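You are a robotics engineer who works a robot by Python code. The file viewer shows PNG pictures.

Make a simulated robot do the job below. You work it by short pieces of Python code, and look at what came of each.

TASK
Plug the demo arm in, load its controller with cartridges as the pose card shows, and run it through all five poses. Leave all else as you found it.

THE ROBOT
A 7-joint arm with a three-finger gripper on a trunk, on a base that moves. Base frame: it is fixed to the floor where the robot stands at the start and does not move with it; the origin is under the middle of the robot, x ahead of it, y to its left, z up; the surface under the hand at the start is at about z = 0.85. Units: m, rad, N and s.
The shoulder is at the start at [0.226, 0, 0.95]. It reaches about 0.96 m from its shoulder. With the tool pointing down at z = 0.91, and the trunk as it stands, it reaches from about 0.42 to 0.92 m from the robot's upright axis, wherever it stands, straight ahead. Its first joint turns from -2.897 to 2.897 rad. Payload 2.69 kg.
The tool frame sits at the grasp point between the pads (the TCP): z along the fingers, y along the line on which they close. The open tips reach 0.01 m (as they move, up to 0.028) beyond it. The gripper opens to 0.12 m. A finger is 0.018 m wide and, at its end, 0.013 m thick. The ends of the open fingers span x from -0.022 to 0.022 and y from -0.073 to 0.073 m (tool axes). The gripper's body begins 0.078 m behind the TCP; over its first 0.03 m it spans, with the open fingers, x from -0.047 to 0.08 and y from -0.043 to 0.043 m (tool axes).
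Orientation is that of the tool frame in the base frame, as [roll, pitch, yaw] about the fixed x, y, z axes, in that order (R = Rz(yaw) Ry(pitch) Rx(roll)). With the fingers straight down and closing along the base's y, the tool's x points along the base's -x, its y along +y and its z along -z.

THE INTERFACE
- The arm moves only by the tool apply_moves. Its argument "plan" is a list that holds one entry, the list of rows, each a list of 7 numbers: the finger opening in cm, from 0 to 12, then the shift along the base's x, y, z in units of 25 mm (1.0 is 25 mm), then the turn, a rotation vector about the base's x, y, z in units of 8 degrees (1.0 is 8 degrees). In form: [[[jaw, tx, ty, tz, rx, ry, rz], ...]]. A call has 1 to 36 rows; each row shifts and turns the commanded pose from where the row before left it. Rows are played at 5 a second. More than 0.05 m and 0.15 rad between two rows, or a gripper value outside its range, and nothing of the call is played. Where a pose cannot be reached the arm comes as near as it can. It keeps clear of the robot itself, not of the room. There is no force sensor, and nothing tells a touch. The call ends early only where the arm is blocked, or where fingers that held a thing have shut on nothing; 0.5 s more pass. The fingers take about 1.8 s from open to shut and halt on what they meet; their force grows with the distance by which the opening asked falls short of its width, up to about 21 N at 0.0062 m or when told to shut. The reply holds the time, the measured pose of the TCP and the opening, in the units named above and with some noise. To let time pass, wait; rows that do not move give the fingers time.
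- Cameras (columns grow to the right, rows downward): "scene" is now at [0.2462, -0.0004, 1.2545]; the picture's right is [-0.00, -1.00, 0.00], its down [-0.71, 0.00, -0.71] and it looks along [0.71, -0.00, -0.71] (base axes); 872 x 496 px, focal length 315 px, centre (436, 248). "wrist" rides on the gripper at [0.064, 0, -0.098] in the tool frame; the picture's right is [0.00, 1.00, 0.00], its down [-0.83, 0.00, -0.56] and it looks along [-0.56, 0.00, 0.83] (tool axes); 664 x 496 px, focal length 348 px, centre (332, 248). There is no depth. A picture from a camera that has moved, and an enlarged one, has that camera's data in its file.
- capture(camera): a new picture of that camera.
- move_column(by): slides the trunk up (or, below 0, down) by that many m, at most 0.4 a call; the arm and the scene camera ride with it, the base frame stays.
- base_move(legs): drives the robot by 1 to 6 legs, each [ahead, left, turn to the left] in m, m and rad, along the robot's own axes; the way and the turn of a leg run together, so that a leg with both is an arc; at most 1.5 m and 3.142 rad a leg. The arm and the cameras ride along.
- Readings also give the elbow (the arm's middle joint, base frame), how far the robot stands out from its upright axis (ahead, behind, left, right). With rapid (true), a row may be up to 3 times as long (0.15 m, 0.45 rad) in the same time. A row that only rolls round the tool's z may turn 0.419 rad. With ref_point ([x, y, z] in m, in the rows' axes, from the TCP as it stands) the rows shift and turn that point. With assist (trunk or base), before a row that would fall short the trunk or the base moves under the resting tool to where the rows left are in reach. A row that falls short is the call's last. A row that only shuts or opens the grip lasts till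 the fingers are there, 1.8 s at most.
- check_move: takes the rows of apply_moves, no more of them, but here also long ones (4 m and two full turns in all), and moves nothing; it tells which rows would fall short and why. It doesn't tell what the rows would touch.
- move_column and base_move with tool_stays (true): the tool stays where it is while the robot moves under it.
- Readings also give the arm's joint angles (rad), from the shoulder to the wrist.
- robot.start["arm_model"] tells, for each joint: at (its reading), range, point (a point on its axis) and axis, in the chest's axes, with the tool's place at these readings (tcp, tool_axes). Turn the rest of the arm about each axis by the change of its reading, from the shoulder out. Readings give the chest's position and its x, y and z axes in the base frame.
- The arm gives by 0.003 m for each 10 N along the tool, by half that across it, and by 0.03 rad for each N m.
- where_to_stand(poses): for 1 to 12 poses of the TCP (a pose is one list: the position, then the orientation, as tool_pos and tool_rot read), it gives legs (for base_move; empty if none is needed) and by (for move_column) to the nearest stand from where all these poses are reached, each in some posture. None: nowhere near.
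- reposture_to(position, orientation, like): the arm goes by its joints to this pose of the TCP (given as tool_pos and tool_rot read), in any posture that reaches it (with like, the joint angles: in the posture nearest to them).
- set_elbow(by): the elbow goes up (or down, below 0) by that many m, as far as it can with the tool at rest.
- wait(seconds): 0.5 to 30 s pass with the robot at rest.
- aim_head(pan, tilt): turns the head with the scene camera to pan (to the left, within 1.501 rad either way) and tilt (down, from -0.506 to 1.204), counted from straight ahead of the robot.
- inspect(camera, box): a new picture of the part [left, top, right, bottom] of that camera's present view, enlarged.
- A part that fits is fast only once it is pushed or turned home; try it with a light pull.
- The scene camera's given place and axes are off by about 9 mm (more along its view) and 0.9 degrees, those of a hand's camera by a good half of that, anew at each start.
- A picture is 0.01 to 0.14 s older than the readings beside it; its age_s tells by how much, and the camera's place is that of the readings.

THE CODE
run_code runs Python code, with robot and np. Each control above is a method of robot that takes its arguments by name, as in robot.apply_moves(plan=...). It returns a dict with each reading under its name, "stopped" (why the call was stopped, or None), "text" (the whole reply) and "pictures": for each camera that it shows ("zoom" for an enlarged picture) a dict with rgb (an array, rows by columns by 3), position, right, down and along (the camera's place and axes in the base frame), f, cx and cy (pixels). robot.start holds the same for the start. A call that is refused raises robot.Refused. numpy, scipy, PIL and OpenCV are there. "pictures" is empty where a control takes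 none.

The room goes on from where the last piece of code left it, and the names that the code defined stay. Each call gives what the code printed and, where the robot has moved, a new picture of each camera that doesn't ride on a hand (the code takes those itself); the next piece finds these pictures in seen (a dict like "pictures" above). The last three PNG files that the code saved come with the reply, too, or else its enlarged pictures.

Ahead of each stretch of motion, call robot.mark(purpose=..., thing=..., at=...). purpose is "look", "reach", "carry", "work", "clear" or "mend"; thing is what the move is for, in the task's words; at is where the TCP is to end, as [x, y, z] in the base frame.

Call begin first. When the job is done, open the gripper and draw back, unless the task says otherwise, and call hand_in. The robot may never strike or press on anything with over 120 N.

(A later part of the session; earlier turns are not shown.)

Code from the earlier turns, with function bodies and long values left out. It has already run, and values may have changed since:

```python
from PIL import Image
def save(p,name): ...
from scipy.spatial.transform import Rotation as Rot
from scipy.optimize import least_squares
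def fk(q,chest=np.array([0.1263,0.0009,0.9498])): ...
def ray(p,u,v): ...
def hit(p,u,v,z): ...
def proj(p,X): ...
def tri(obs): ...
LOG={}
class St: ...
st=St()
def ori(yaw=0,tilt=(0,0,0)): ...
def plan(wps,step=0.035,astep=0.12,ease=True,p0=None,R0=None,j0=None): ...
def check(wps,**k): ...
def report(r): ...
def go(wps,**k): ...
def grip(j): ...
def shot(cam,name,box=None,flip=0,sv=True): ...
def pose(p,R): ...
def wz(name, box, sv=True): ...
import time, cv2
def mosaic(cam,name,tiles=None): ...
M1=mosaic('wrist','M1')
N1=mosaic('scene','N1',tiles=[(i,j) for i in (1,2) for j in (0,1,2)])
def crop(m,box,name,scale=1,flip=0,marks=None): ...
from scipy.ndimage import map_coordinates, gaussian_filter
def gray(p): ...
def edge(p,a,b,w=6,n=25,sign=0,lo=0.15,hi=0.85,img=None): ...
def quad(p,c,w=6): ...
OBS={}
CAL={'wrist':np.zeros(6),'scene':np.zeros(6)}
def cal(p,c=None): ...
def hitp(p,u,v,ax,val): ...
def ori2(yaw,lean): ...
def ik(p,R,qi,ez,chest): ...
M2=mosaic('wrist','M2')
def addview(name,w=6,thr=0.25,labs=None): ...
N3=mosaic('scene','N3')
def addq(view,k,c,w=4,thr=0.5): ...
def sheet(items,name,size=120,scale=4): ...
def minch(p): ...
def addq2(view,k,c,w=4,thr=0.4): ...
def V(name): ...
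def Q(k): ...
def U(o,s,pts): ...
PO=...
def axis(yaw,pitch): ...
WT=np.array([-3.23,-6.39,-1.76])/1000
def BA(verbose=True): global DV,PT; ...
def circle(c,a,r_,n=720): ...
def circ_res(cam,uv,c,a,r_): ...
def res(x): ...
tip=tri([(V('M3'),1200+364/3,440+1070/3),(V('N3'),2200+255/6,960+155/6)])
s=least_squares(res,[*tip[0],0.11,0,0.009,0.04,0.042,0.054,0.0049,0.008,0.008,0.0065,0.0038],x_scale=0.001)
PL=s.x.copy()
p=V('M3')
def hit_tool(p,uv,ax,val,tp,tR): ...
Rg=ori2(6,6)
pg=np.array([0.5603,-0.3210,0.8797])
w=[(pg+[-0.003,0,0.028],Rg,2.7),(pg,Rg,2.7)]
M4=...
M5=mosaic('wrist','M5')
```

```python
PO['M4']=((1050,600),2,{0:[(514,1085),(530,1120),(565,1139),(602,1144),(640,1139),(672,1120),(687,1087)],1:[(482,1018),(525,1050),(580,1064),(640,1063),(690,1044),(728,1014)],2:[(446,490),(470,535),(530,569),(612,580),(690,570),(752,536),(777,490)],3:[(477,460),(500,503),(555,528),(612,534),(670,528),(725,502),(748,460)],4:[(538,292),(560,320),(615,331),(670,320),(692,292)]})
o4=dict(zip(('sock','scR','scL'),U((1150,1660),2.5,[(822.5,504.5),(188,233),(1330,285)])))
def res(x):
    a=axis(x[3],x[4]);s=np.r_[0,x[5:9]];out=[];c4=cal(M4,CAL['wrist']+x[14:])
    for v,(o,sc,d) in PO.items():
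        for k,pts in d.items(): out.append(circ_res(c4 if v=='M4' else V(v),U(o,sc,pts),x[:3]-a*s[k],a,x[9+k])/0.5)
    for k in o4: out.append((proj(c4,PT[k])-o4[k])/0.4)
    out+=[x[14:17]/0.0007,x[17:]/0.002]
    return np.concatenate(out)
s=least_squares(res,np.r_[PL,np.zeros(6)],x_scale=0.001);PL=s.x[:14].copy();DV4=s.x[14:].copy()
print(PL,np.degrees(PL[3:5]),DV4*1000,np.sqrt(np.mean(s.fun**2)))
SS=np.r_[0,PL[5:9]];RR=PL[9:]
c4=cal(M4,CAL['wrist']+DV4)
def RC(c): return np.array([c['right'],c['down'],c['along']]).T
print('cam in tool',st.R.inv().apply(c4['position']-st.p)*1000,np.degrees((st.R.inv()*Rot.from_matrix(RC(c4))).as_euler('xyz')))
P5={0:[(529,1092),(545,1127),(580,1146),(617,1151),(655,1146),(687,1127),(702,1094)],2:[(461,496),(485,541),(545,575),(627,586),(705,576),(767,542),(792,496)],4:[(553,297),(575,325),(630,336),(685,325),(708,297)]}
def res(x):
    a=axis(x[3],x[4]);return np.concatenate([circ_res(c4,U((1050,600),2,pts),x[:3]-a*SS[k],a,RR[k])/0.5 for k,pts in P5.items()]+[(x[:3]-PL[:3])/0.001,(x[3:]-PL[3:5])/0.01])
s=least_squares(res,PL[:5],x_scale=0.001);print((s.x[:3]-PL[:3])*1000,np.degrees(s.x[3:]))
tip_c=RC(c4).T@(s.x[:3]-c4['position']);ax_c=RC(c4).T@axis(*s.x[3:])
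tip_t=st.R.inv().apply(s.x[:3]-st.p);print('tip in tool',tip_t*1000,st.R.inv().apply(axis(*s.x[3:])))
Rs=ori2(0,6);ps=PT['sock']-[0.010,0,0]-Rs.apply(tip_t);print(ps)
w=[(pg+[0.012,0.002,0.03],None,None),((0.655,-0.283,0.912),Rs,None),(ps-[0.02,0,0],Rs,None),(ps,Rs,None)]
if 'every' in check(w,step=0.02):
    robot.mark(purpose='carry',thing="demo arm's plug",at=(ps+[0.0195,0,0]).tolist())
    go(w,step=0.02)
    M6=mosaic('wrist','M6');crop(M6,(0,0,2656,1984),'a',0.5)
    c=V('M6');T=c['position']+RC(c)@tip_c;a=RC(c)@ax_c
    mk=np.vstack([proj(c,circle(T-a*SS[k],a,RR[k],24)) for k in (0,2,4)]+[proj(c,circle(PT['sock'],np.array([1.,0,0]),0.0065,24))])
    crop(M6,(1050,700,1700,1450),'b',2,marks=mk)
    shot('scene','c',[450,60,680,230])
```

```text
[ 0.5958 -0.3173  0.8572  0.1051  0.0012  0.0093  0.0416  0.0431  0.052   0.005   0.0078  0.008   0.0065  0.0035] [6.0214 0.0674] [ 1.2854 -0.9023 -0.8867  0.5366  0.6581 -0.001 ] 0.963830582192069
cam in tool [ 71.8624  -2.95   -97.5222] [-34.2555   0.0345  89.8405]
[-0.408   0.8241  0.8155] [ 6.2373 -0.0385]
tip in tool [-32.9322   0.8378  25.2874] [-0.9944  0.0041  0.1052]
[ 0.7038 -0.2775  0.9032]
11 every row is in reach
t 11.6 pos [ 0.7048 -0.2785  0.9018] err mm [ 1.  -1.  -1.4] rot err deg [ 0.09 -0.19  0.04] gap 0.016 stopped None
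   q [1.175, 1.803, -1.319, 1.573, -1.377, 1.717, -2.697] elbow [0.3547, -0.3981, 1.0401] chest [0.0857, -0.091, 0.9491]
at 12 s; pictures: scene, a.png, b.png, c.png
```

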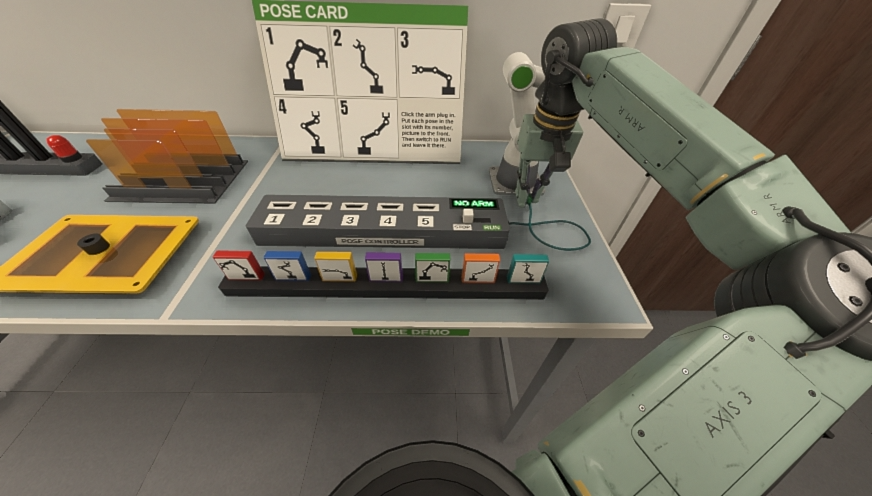

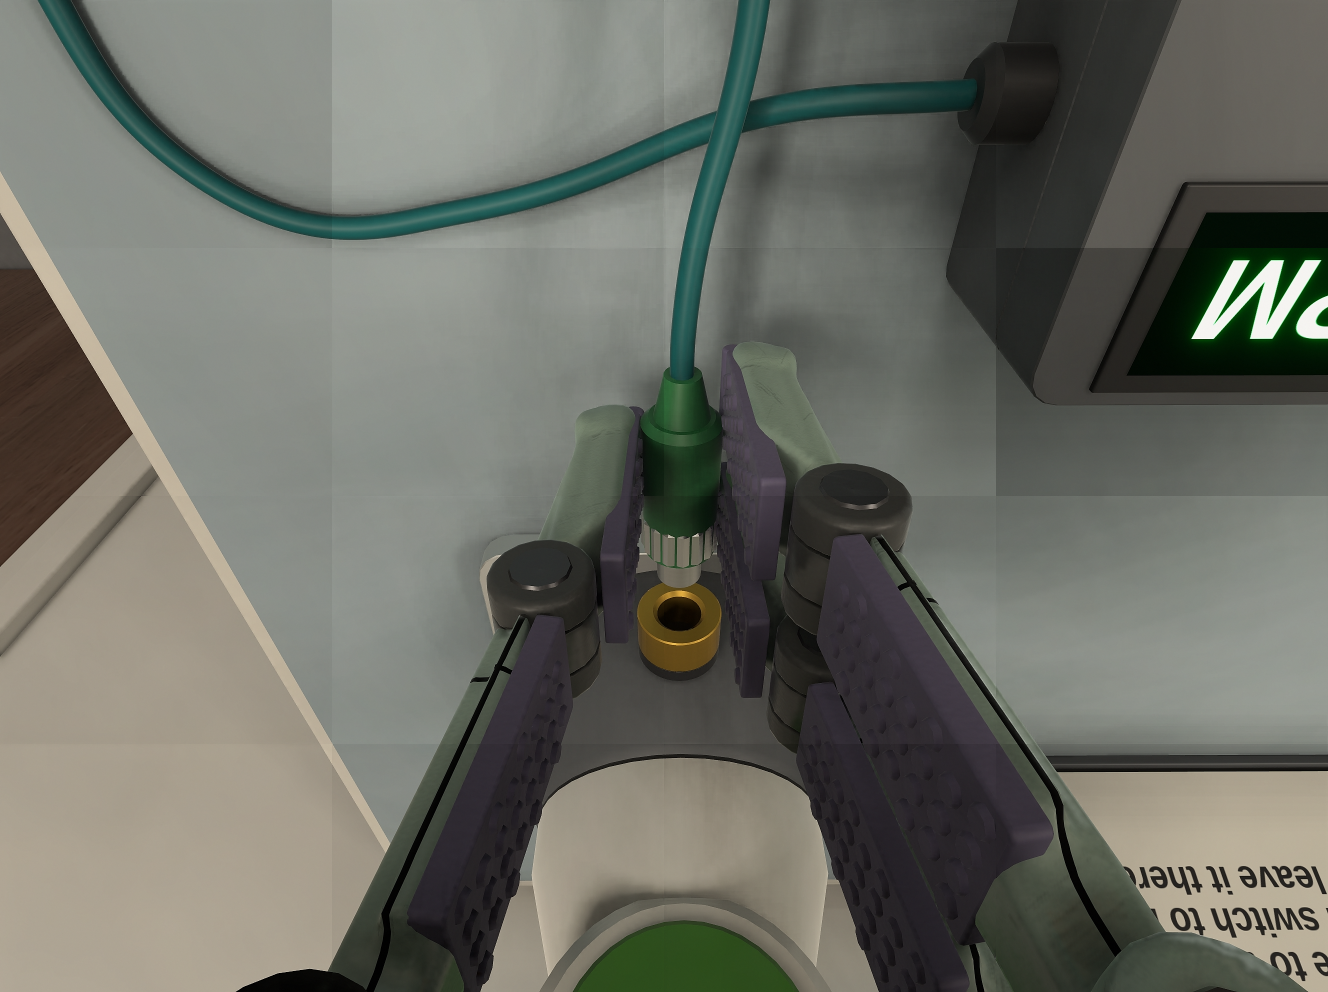

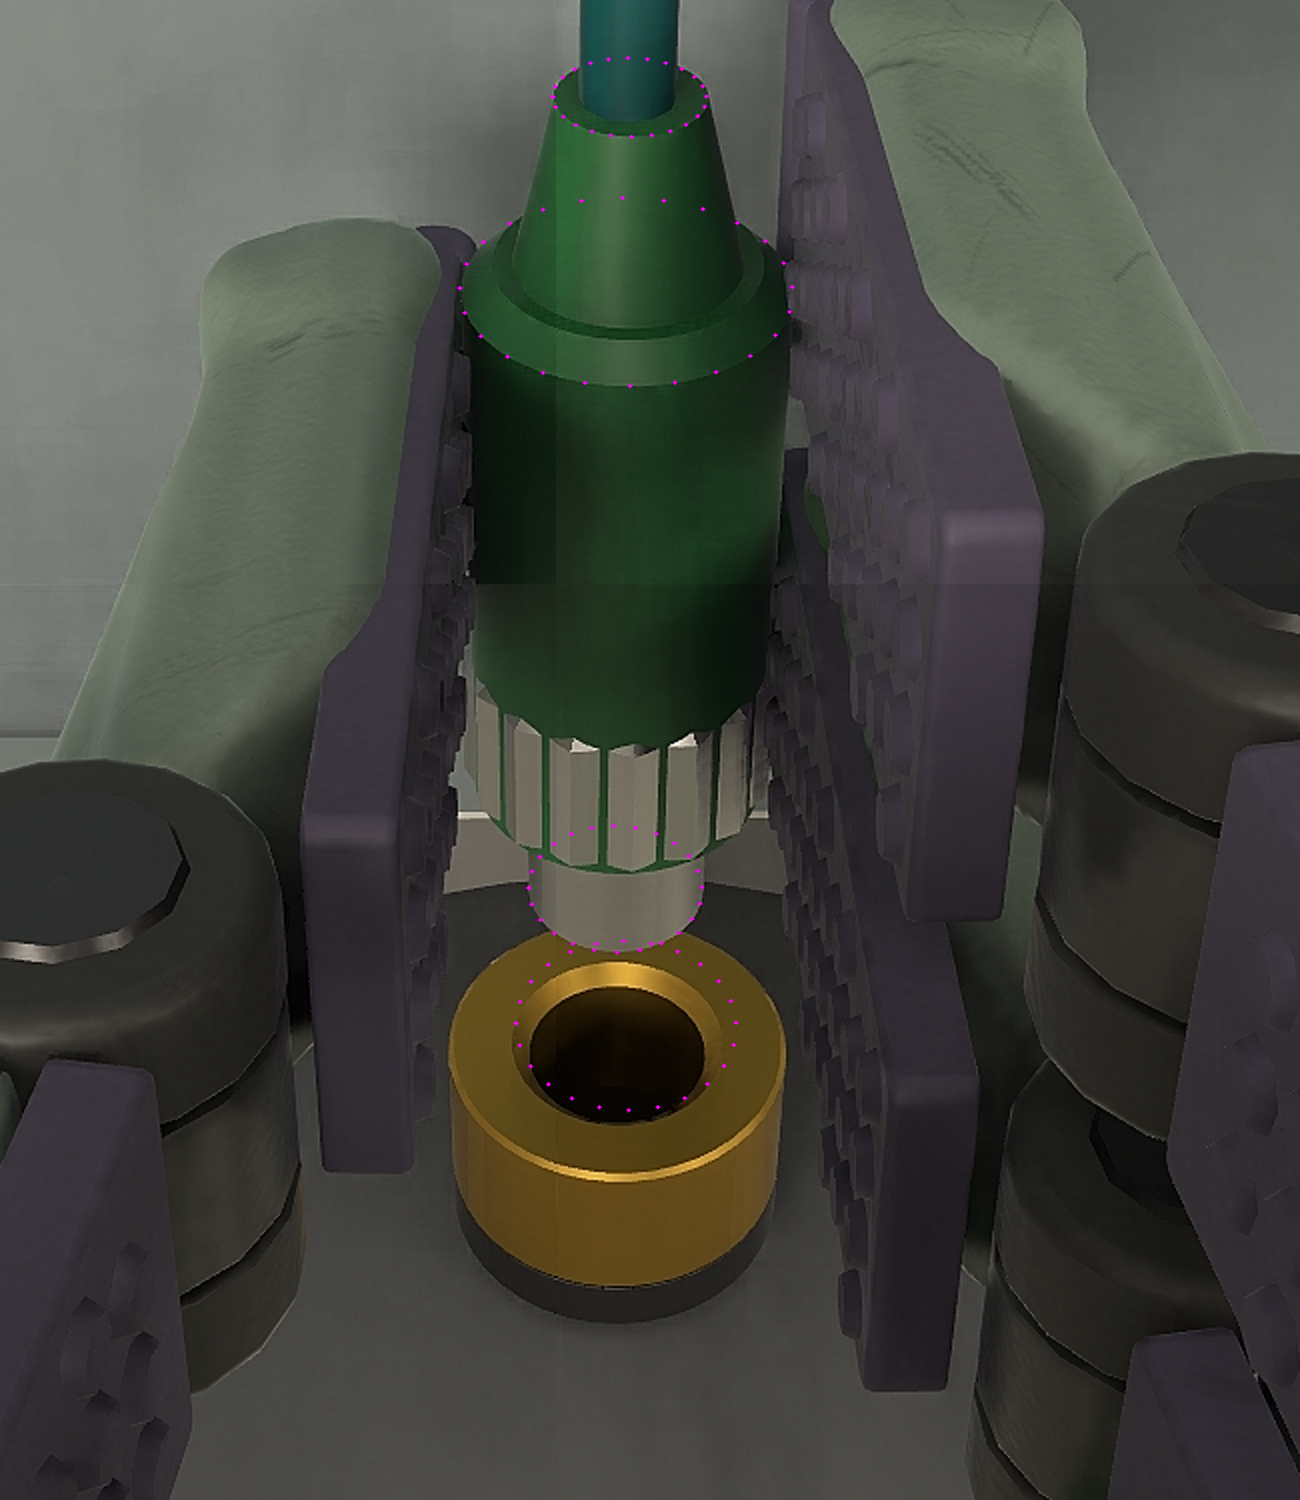

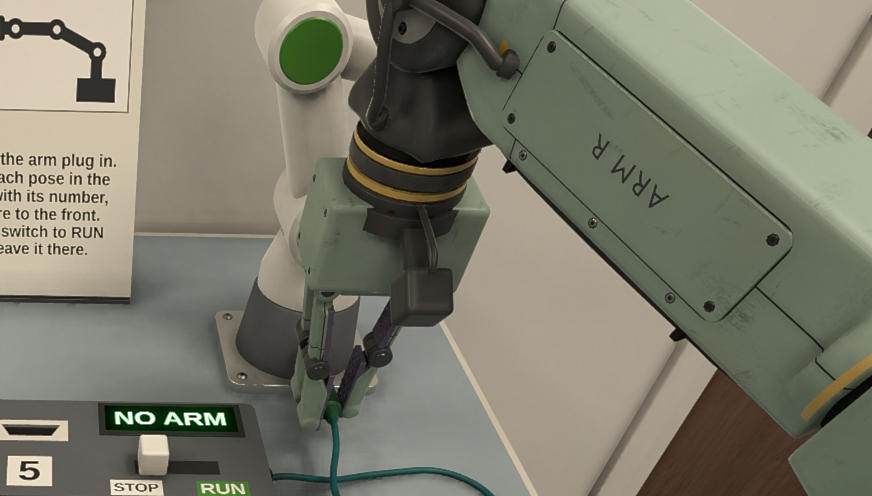

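```python
crop(M6,(2150,330,2480,820),'a',2.5);crop(M2,(600,1220,1100,1360),'b',3);
im1=cv2.resize(N3['rgb'][780:850,1785:2010],None,fx=6,fy=6,interpolation=cv2.INTER_CUBIC);im2=cv2.resize(N1['rgb'][840:910,2003:2228],None,fx=6,fy=6,interpolation=cv2.INTER_CUBIC)
im3=cv2.resize(M1['rgb'][1075:1225,60:510],None,fx=3,fy=3,interpolation=cv2.INTER_CUBIC)
Image.fromarray(np.clip(np.vstack([im1,im2,im3])*2.0,0,255).astype(np.uint8)).save('c.png')
```

```text
at 12 s; pictures: a.png, b.png, c.png
```

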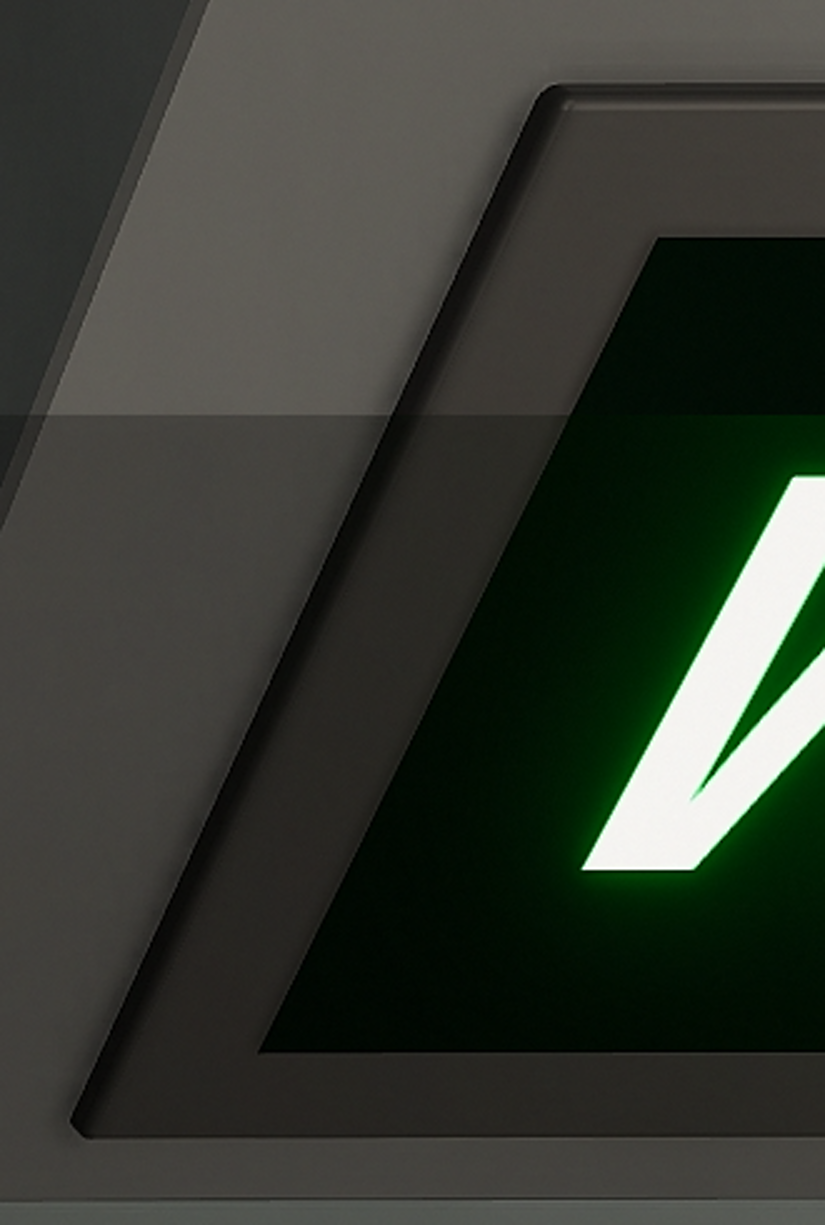

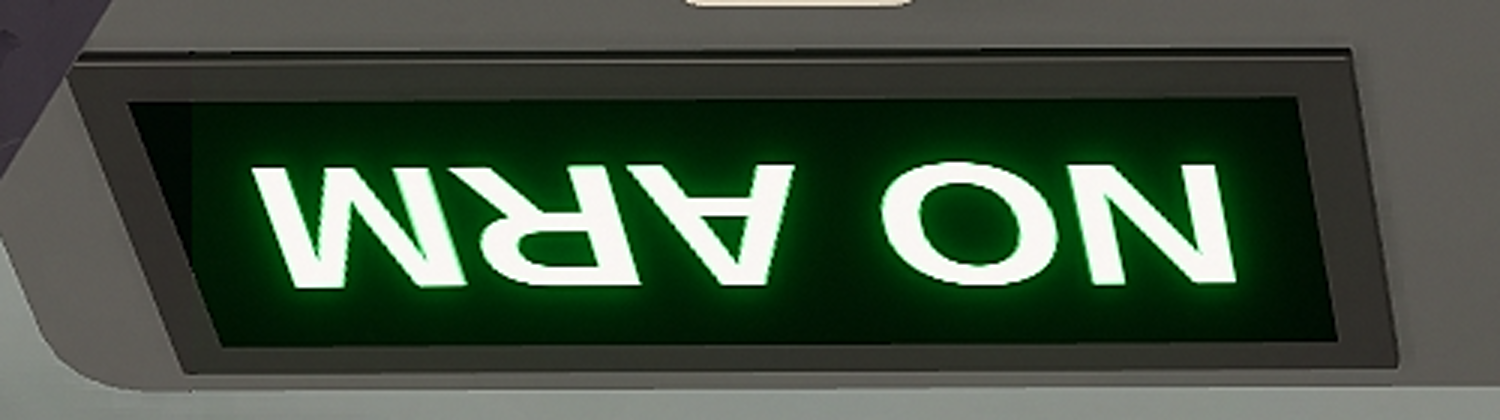

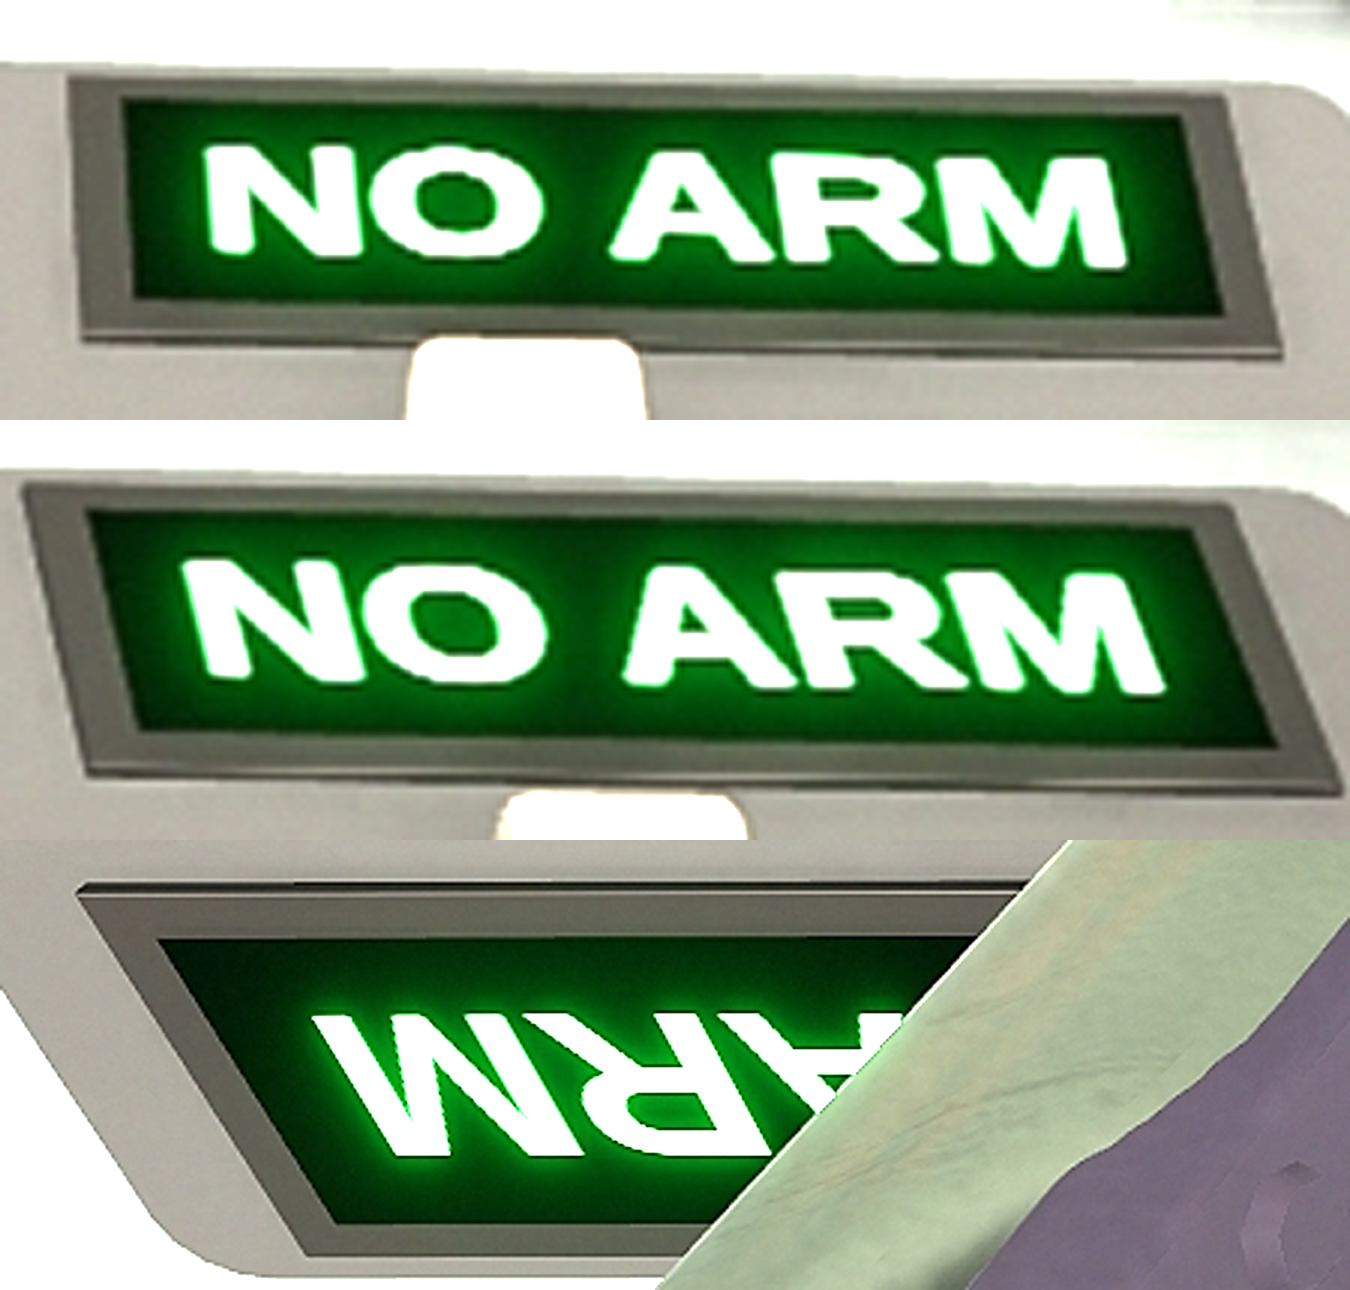

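```python
d_={'M2':U((600,1220),3,[(127,102),(222,347)]),'N3':U((1785,780),6,[(1225,317),(1181,116)]),'N1':U((2003,840),6,[(1279,748-420),(1192,527-420)]),'M1':U((60,1075),3,[(158,939-840),(337,1224-840)])}
DP=[]
for i in range(2):
    X,e=tri([(V(v),*d_[v][i]) for v in d_]);print(X,e);DP.append(X)
def resect(name,Xs,uvs,sig=0.7,extra=None):
    p=LOG[name]
    def res(x):
        c=cal(p,CAL[p['cam']]+x)
        return np.r_[((proj(c,np.array(Xs))-uvs)/sig).ravel(),x[:3]/0.0008,x[3:]/0.0015,[] if extra is None else extra(c)]
    s=least_squares(res,np.zeros(6),x_scale=0.001);print(name,'corr',(s.x*1000).round(2),'res',s.fun.round(1) if len(s.fun)<22 else np.sqrt(np.mean(s.fun**2)).round(2))
    return cal(p,CAL[p['cam']]+s.x)
c6=resect('M6',DP+[PT['sock']],np.vstack([U((2150,330),2.5,[(657,237),(257,1053)]),U((1050,700),2,[(617.5,1042)])]))
T=c6['position']+RC(c6)@tip_c;a=RC(c6)@ax_c
print('tip-sock mm',(T-PT['sock'])*1000,a)
print('cam in tool',st.R.inv().apply(c6['position']-st.p)*1000,np.degrees((st.R.inv()*Rot.from_matrix(RC(c6))).as_euler('xyz')))
for uv in ((449,1050),(786,1050),(512,1043),(723,1043)):print((hitp(c6,*U((1050,700),2,uv),0,PT['sock'][0])-PT['sock'])*1000)
```

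```text
[ 0.6528 -0.2077  0.8947] [0.0001, 0.0, 0.0001, 0.0001]
[ 0.6777 -0.2079  0.8945] [0.0001, 0.0001, 0.0001, 0.0]
M6 corr [ 0.73 -0.94 -0.75  1.94 -1.2   1.18] res [ 2.1  1.2 -2.5 -1.7  0.1  0.3  0.9 -1.2 -0.9  1.3 -0.8  0.8]
tip-sock mm [-10.5525  -0.2113  -2.5959] [1.     0.     0.0012]
cam in tool [ 72.934   -3.0126 -94.7883] [-34.3651   0.1817  90.0937]
[ 0.     -9.9943  0.5386]
[0.     9.9603 0.6267]
[ 0.     -6.268   0.0189]
[0.     6.2568 0.0743]
at 12 s; pictures: none, as the robot has not moved
```

```python
for uv in ((681,505),(963,520),(735,495),(910,515)):print('M4',np.linalg.norm(hitp(c4,*U((1150,1660),2.5,uv),0,PT['sock'][0])-PT['sock'])*1000)
for uv in ((638,400),(897,425),(688,403),(849,420)):print('M3',np.linalg.norm(hitp(V('M3'),*U((1160,1280),3,uv),0,PT['sock'][0])-PT['sock'])*1000)
def shift(A,B,box,rad=25):
    l,t,r_,b=box
    def e(p):
        g=gaussian_filter(p['rgb'].astype(np.float32).mean(2)[t-rad-5:b+rad+5,l-rad-5:r_+rad+5],1.0);return np.hypot(*np.gradient(g))[5:-5,5:-5].astype(np.float32)
    m=cv2.matchTemplate(e(B),e(A)[rad:-rad,rad:-rad],cv2.TM_CCOEFF_NORMED);j,i=np.unravel_index(m.argmax(),m.shape)
    f=lambda a,b,c:0.5*(a-c)/(a-2*b+c)
    if not(0<i<2*rad and 0<j<2*rad):return None
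    return np.array([i-rad+f(*m[j,i-1:i+2]),j-rad+f(*m[j-1:j+2,i]),m.max()]).round(2)
for nm,box in (('tip',(1300,1145,1400,1180)),('relief',(1312,725,1402,770)),('rear',(1280,830,1430,895)),('RUN',(2400,1490,2600,1560)),('sock',(1420,1800,1540,1950)),('rack',(2150,80,2450,200)),('teal',(2350,400,2600,480)),('cable',(620,900,760,1080))):
    print(nm,shift(M4,M5,box),shift(M5,M6,box) if nm in('tip','relief','rear') else '')
M7=mosaic('wrist','M7')
for nm,box in (('sock',(1270,1180,1450,1360)),('disp',(2160,520,2600,820))):print(nm,shift(M6,M7,box))
print(M6['position'],M7['position'],M4['position'],M5['position'])
```

```text
M4 10.038877298091345
M4 9.974981520242814
M4 6.185005493554189
M4 6.212221240771246
M3 10.038675773400184
M3 10.006112992353911
M3 6.181409013692549
M3 6.280559253264117
tip [7.77 3.69 0.88] [ 0.09 -0.04  0.8 ]
relief [7.8  2.02 0.95] [0.07 0.15 0.73]
rear [8.17 2.68 0.88] [0.3  0.01 0.94]
RUN [2.81 2.94 0.99] 
sock [0.23 4.63 0.95] 
rack [2.03 0.16 0.95] 
teal [3.66 1.13 0.99] 
cable [-4.15  4.23  0.96] 
sock [-0.  0.  1.]
disp [ 0. -0.  1.]
[ 0.6285 -0.278   0.9926] [ 0.6285 -0.278   0.9926] [ 0.4864 -0.3297  0.9718] [ 0.4857 -0.3297  0.9714]
at 12 s; pictures: 205_zoom.png, 206_zoom.png, 207_zoom.png
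```

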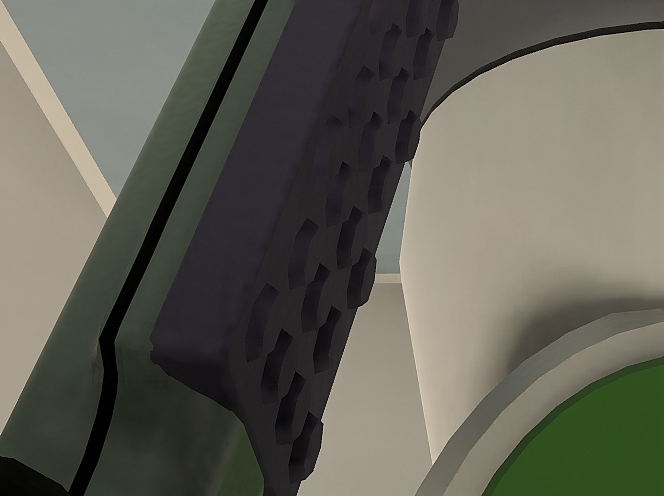

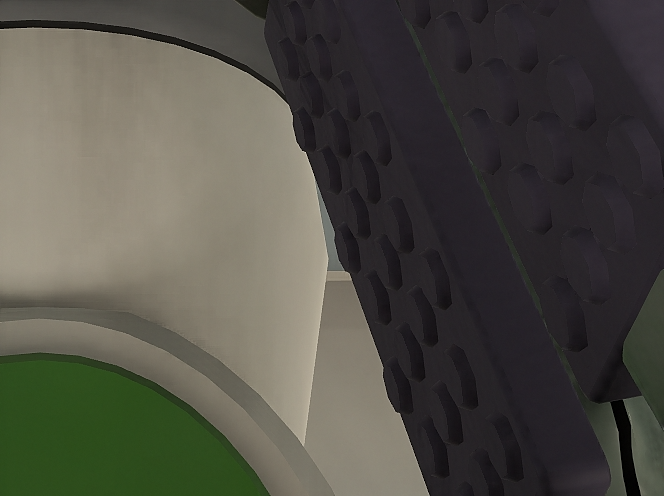

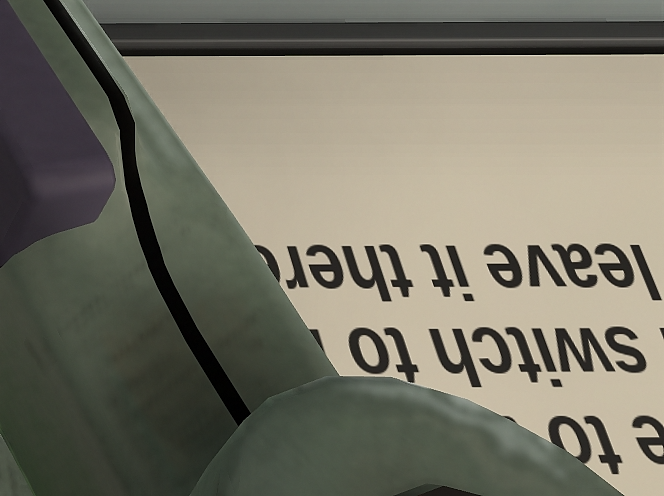

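```python
go([(st.p+[0.007,0.0,0.0017],None,None)],step=0.0036)
M8=mosaic('wrist','M8',tiles=[(1,1),(2,1),(1,2),(2,2),(3,0),(3,1)])
crop(M8,(1150,1000,1550,1400),'a',3);crop(M8,(2150,250,2480,800),'b',2)
print(shift(M6,M8,(1312,725,1402,770)))
```

```text
t 12.7 pos [ 0.7101 -0.2783  0.9049] err mm [-0.7 -0.8  0. ] rot err deg [ 0.09 -0.19  0.1 ] gap 0.016 stopped None
   q [1.157, 1.806, -1.321, 1.545, -1.379, 1.721, -2.707] elbow [0.3593, -0.3943, 1.0409] chest [0.0857, -0.091, 0.9491]
[ 0.27 -0.01  0.96]
at 13 s; pictures: scene, a.png, b.png
```

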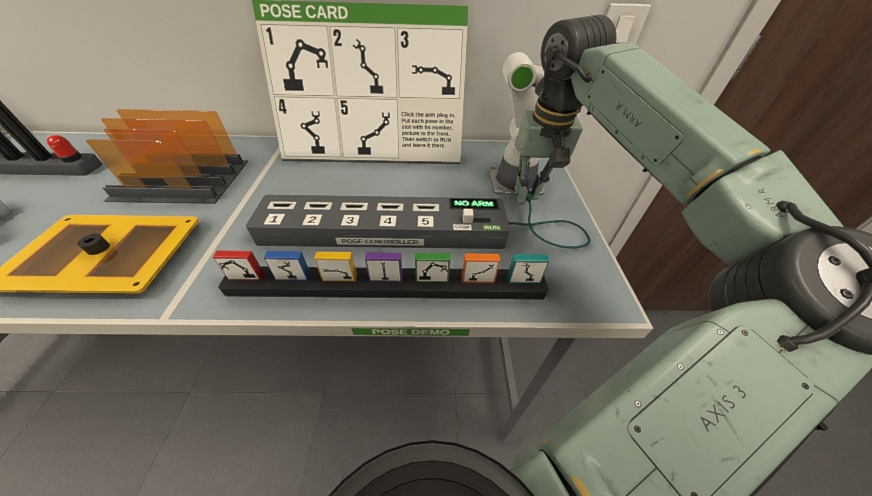

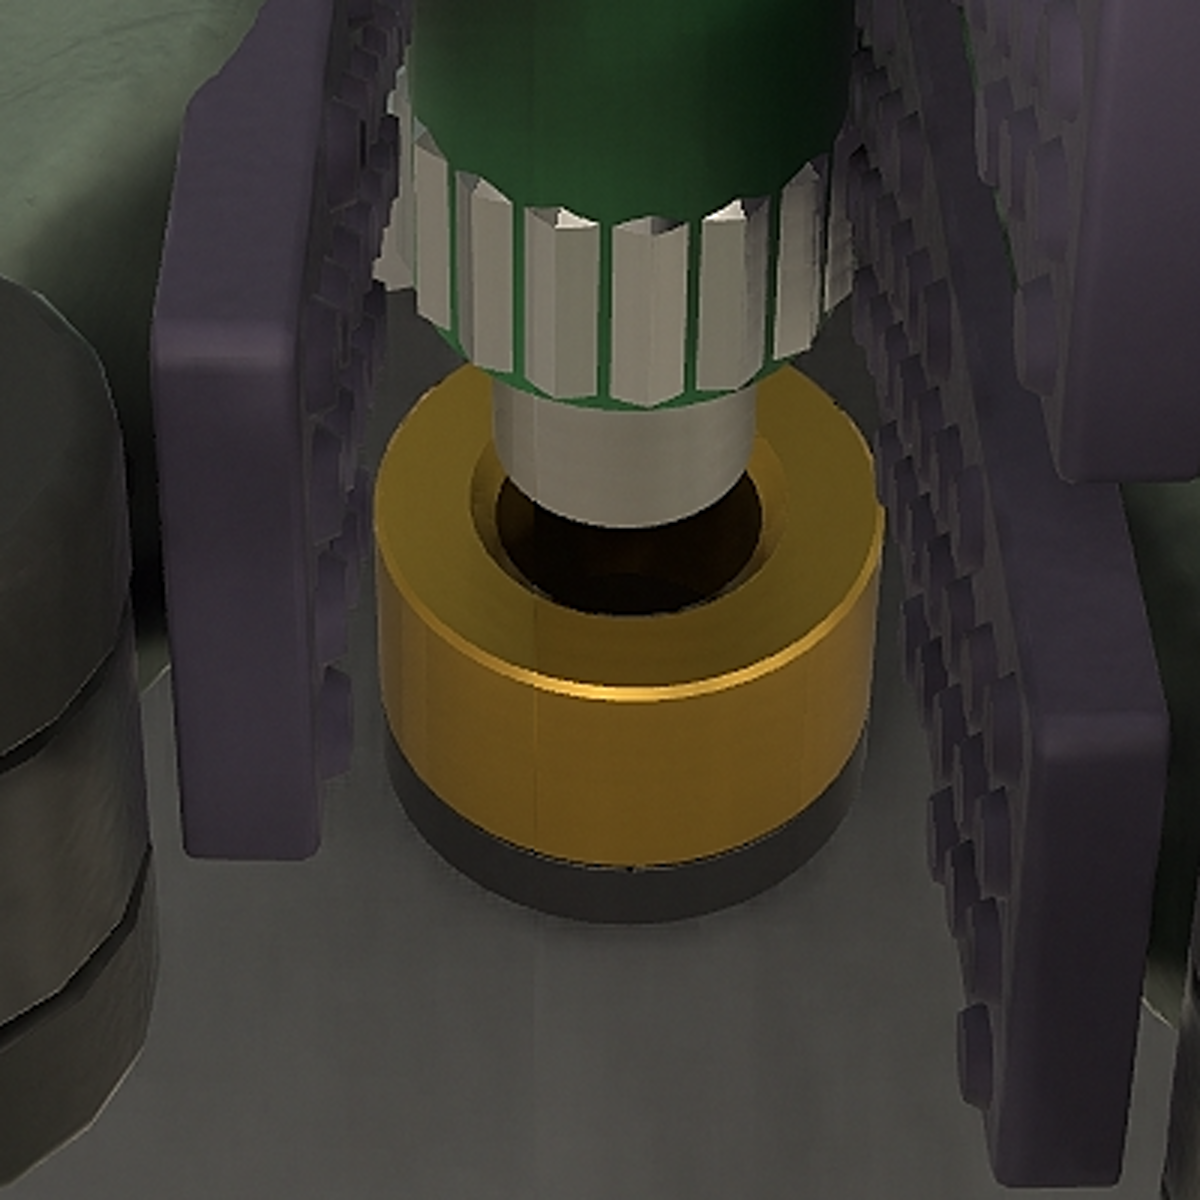

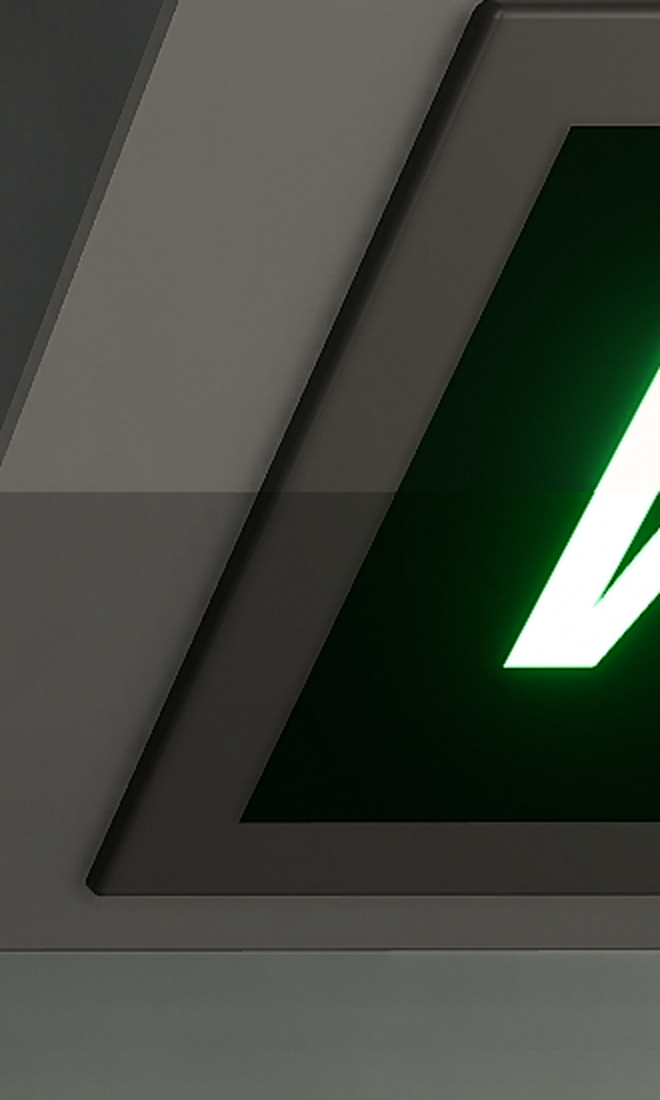

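```python
c8=resect('M8',DP+[PT['sock']],np.vstack([U((2150,250),2,[(571,126),(239,822)]),U((1150,1000),3,[(629.5,499)])]))
T=c8['position']+RC(c8)@tip_c;a=RC(c8)@ax_c
print('tip-sock mm',(T-PT['sock'])*1000,a)
print('cam in tool',st.R.inv().apply(c8['position']-st.p)*1000)
for uv in ((374,508),(885,512),(471,497),(788,497),(630,616)):print((hitp(c8,*U((1150,1000),3,uv),0,PT['sock'][0])-PT['sock'])*1000)
```

```text
M8 corr [ 0.2  -0.69 -2.3   1.92 -1.4   1.43] res [ 2.4  1.  -2.7 -1.5 -0.1  0.4  0.3 -0.9 -2.9  1.3 -0.9  1. ]
tip-sock mm [-4.3074 -0.3143  0.4093] [1.     0.0015 0.0008]
cam in tool [ 73.4891  -3.3627 -96.2085]
[ 0.     -9.9889  0.3938]
[0.     9.9687 0.6787]
[ 0.     -6.2023 -0.1711]
[ 0.      6.2209 -0.1243]
[ 0.     -0.1022  5.9553]
at 13 s; pictures: none, as the robot has not moved
```

```python
p_pre=st.p.copy()
tgt=p_pre+[0.0166,0.0002,-0.0001]
robot.mark(purpose='work',thing="demo arm's plug",at=tgt.tolist())
go([(tgt,None,None)],step=0.0045)
M9=mosaic('wrist','M9',tiles=[(1,1),(2,1),(1,2),(2,2),(3,0),(3,1)])
crop(M9,(1100,700,1600,1400),'a',2);crop(M9,(2150,100,2656,800),'b',1.5)
print(shift(M6,M9,(1312,725,1402,770)))
shot('scene','c',[430,120,620,250]);
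```

```text
t 14.2 pos [ 0.7232 -0.2775  0.9037] err mm [-4.2 -0.2 -1.1] rot err deg [0.2  0.56 0.34] gap 0.016 stopped None
   q [1.114, 1.81, -1.337, 1.478, -1.382, 1.73, -2.735] elbow [0.3699, -0.3877, 1.0404] chest [0.0847, -0.0909, 0.9499]
[ 0.84 -0.12  0.97]
at 14 s; pictures: scene, a.png, b.png, c.png
```

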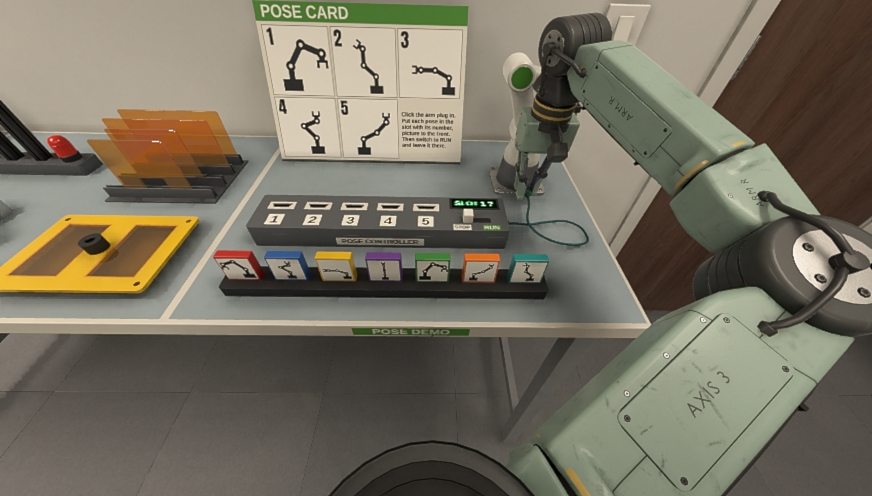

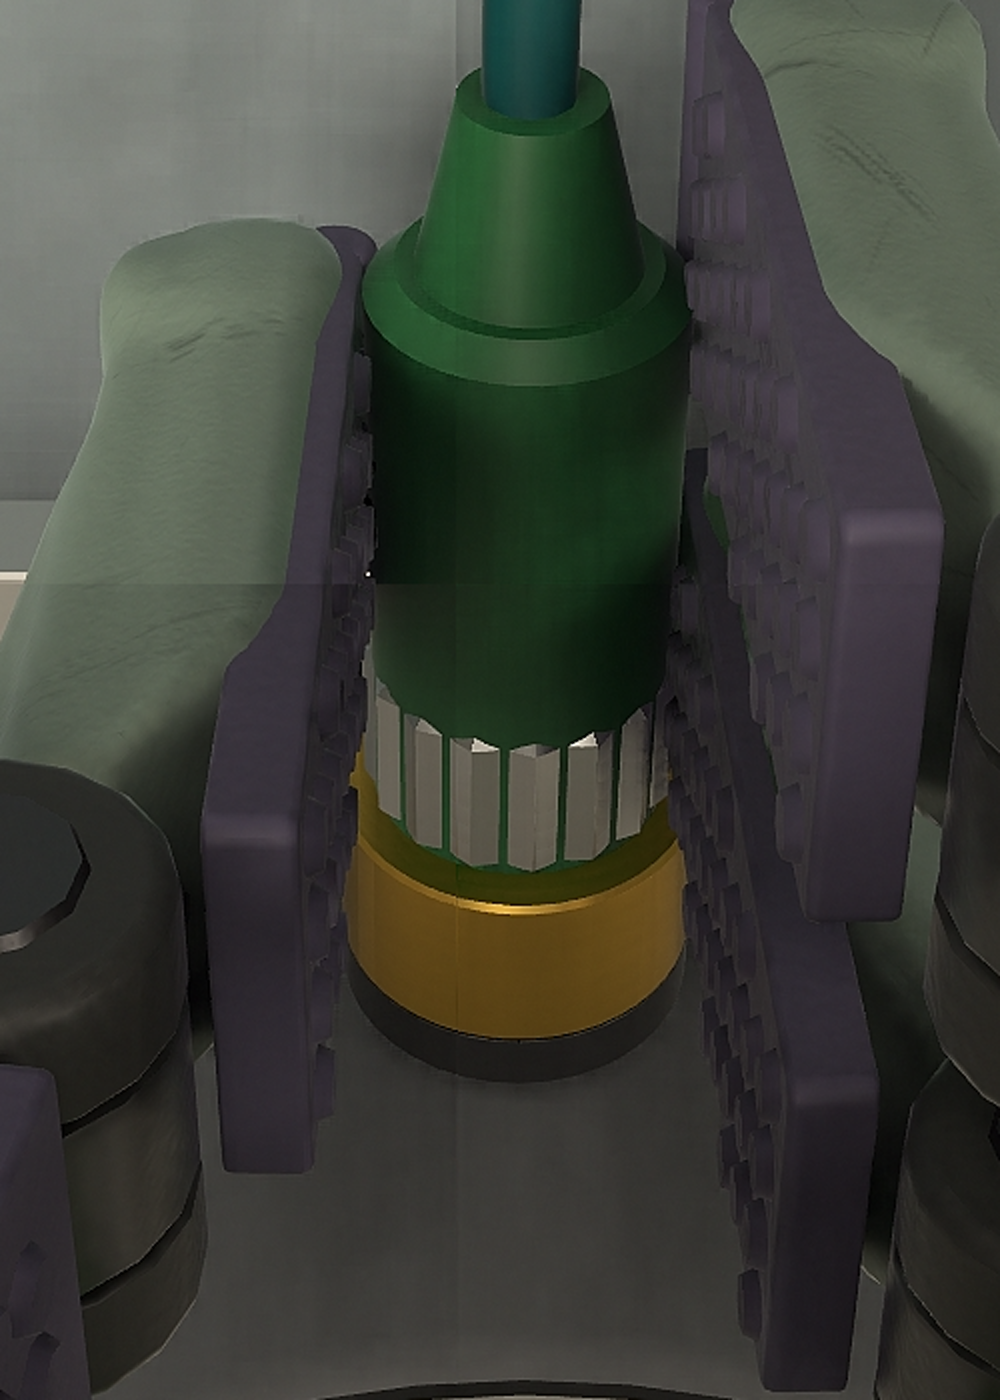

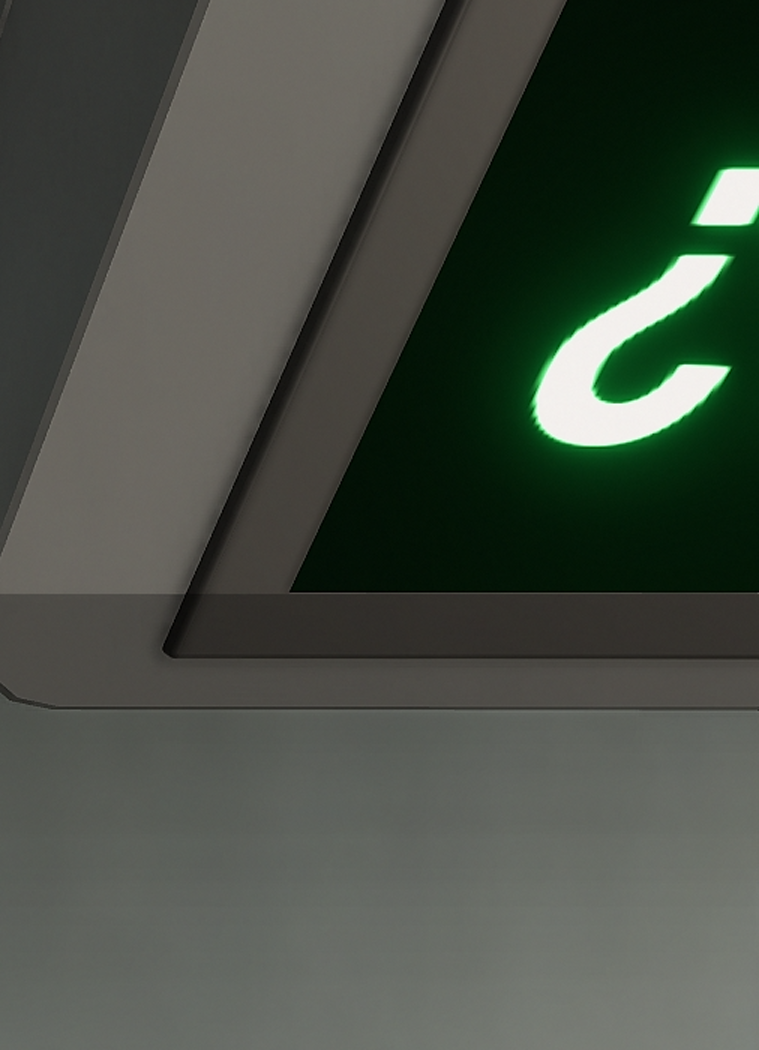

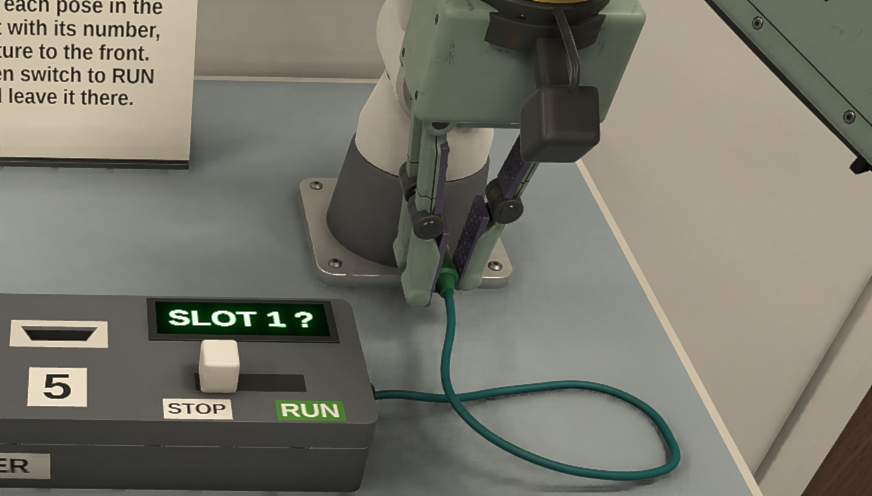

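```python
tgt=np.array([0.7223,st.p[1],st.p[2]-0.0002])
robot.mark(purpose='work',thing="demo arm's plug",at=tgt.tolist())
go([(tgt,None,None)],step=0.003)
M10=mosaic('wrist','M10',tiles=[(1,1),(2,1),(1,2),(2,2),(3,0),(3,1)])
print('plug',shift(M9,M10,(1312,725,1402,770)),'socket',shift(M9,M10,(1290,1145,1430,1250)))
crop(M10,(1100,900,1600,1400),'a',2)
shot('scene','c',[430,120,620,250]);
for k in ('f1','f2','f3','f4','f5','Lblue','Lyellow','Lgreen','Lorange','Lteal'):print(k,Q(k).mean(0))
```

```text
t 14.8 pos [ 0.7231 -0.2773  0.9033] err mm [ 0.8  0.  -1.3] rot err deg [ 0.09 -0.19  0.1 ] gap 0.016 stopped None
   q [1.122, 1.808, -1.333, 1.494, -1.388, 1.719, -2.724] elbow [0.3667, -0.3877, 1.0413] chest [0.0864, -0.0912, 0.9482]
plug [-0.23 -0.01  0.98] socket [-0.7  -1.89  0.97]
f1 [0.6537 0.1751 0.8933]
f2 [0.6537 0.1113 0.8933]
f3 [0.6536 0.0474 0.8933]
f4 [ 0.6535 -0.0165  0.8933]
f5 [ 0.6534 -0.0803  0.8933]
Lblue [0.5029 0.1174 0.8959]
Lyellow [0.5028 0.0475 0.8959]
Lgreen [ 0.5025 -0.0921  0.896 ]
Lorange [ 0.5025 -0.1619  0.896 ]
Lteal [ 0.5025 -0.2317  0.896 ]
at 15 s; pictures: scene, a.png, c.png
```

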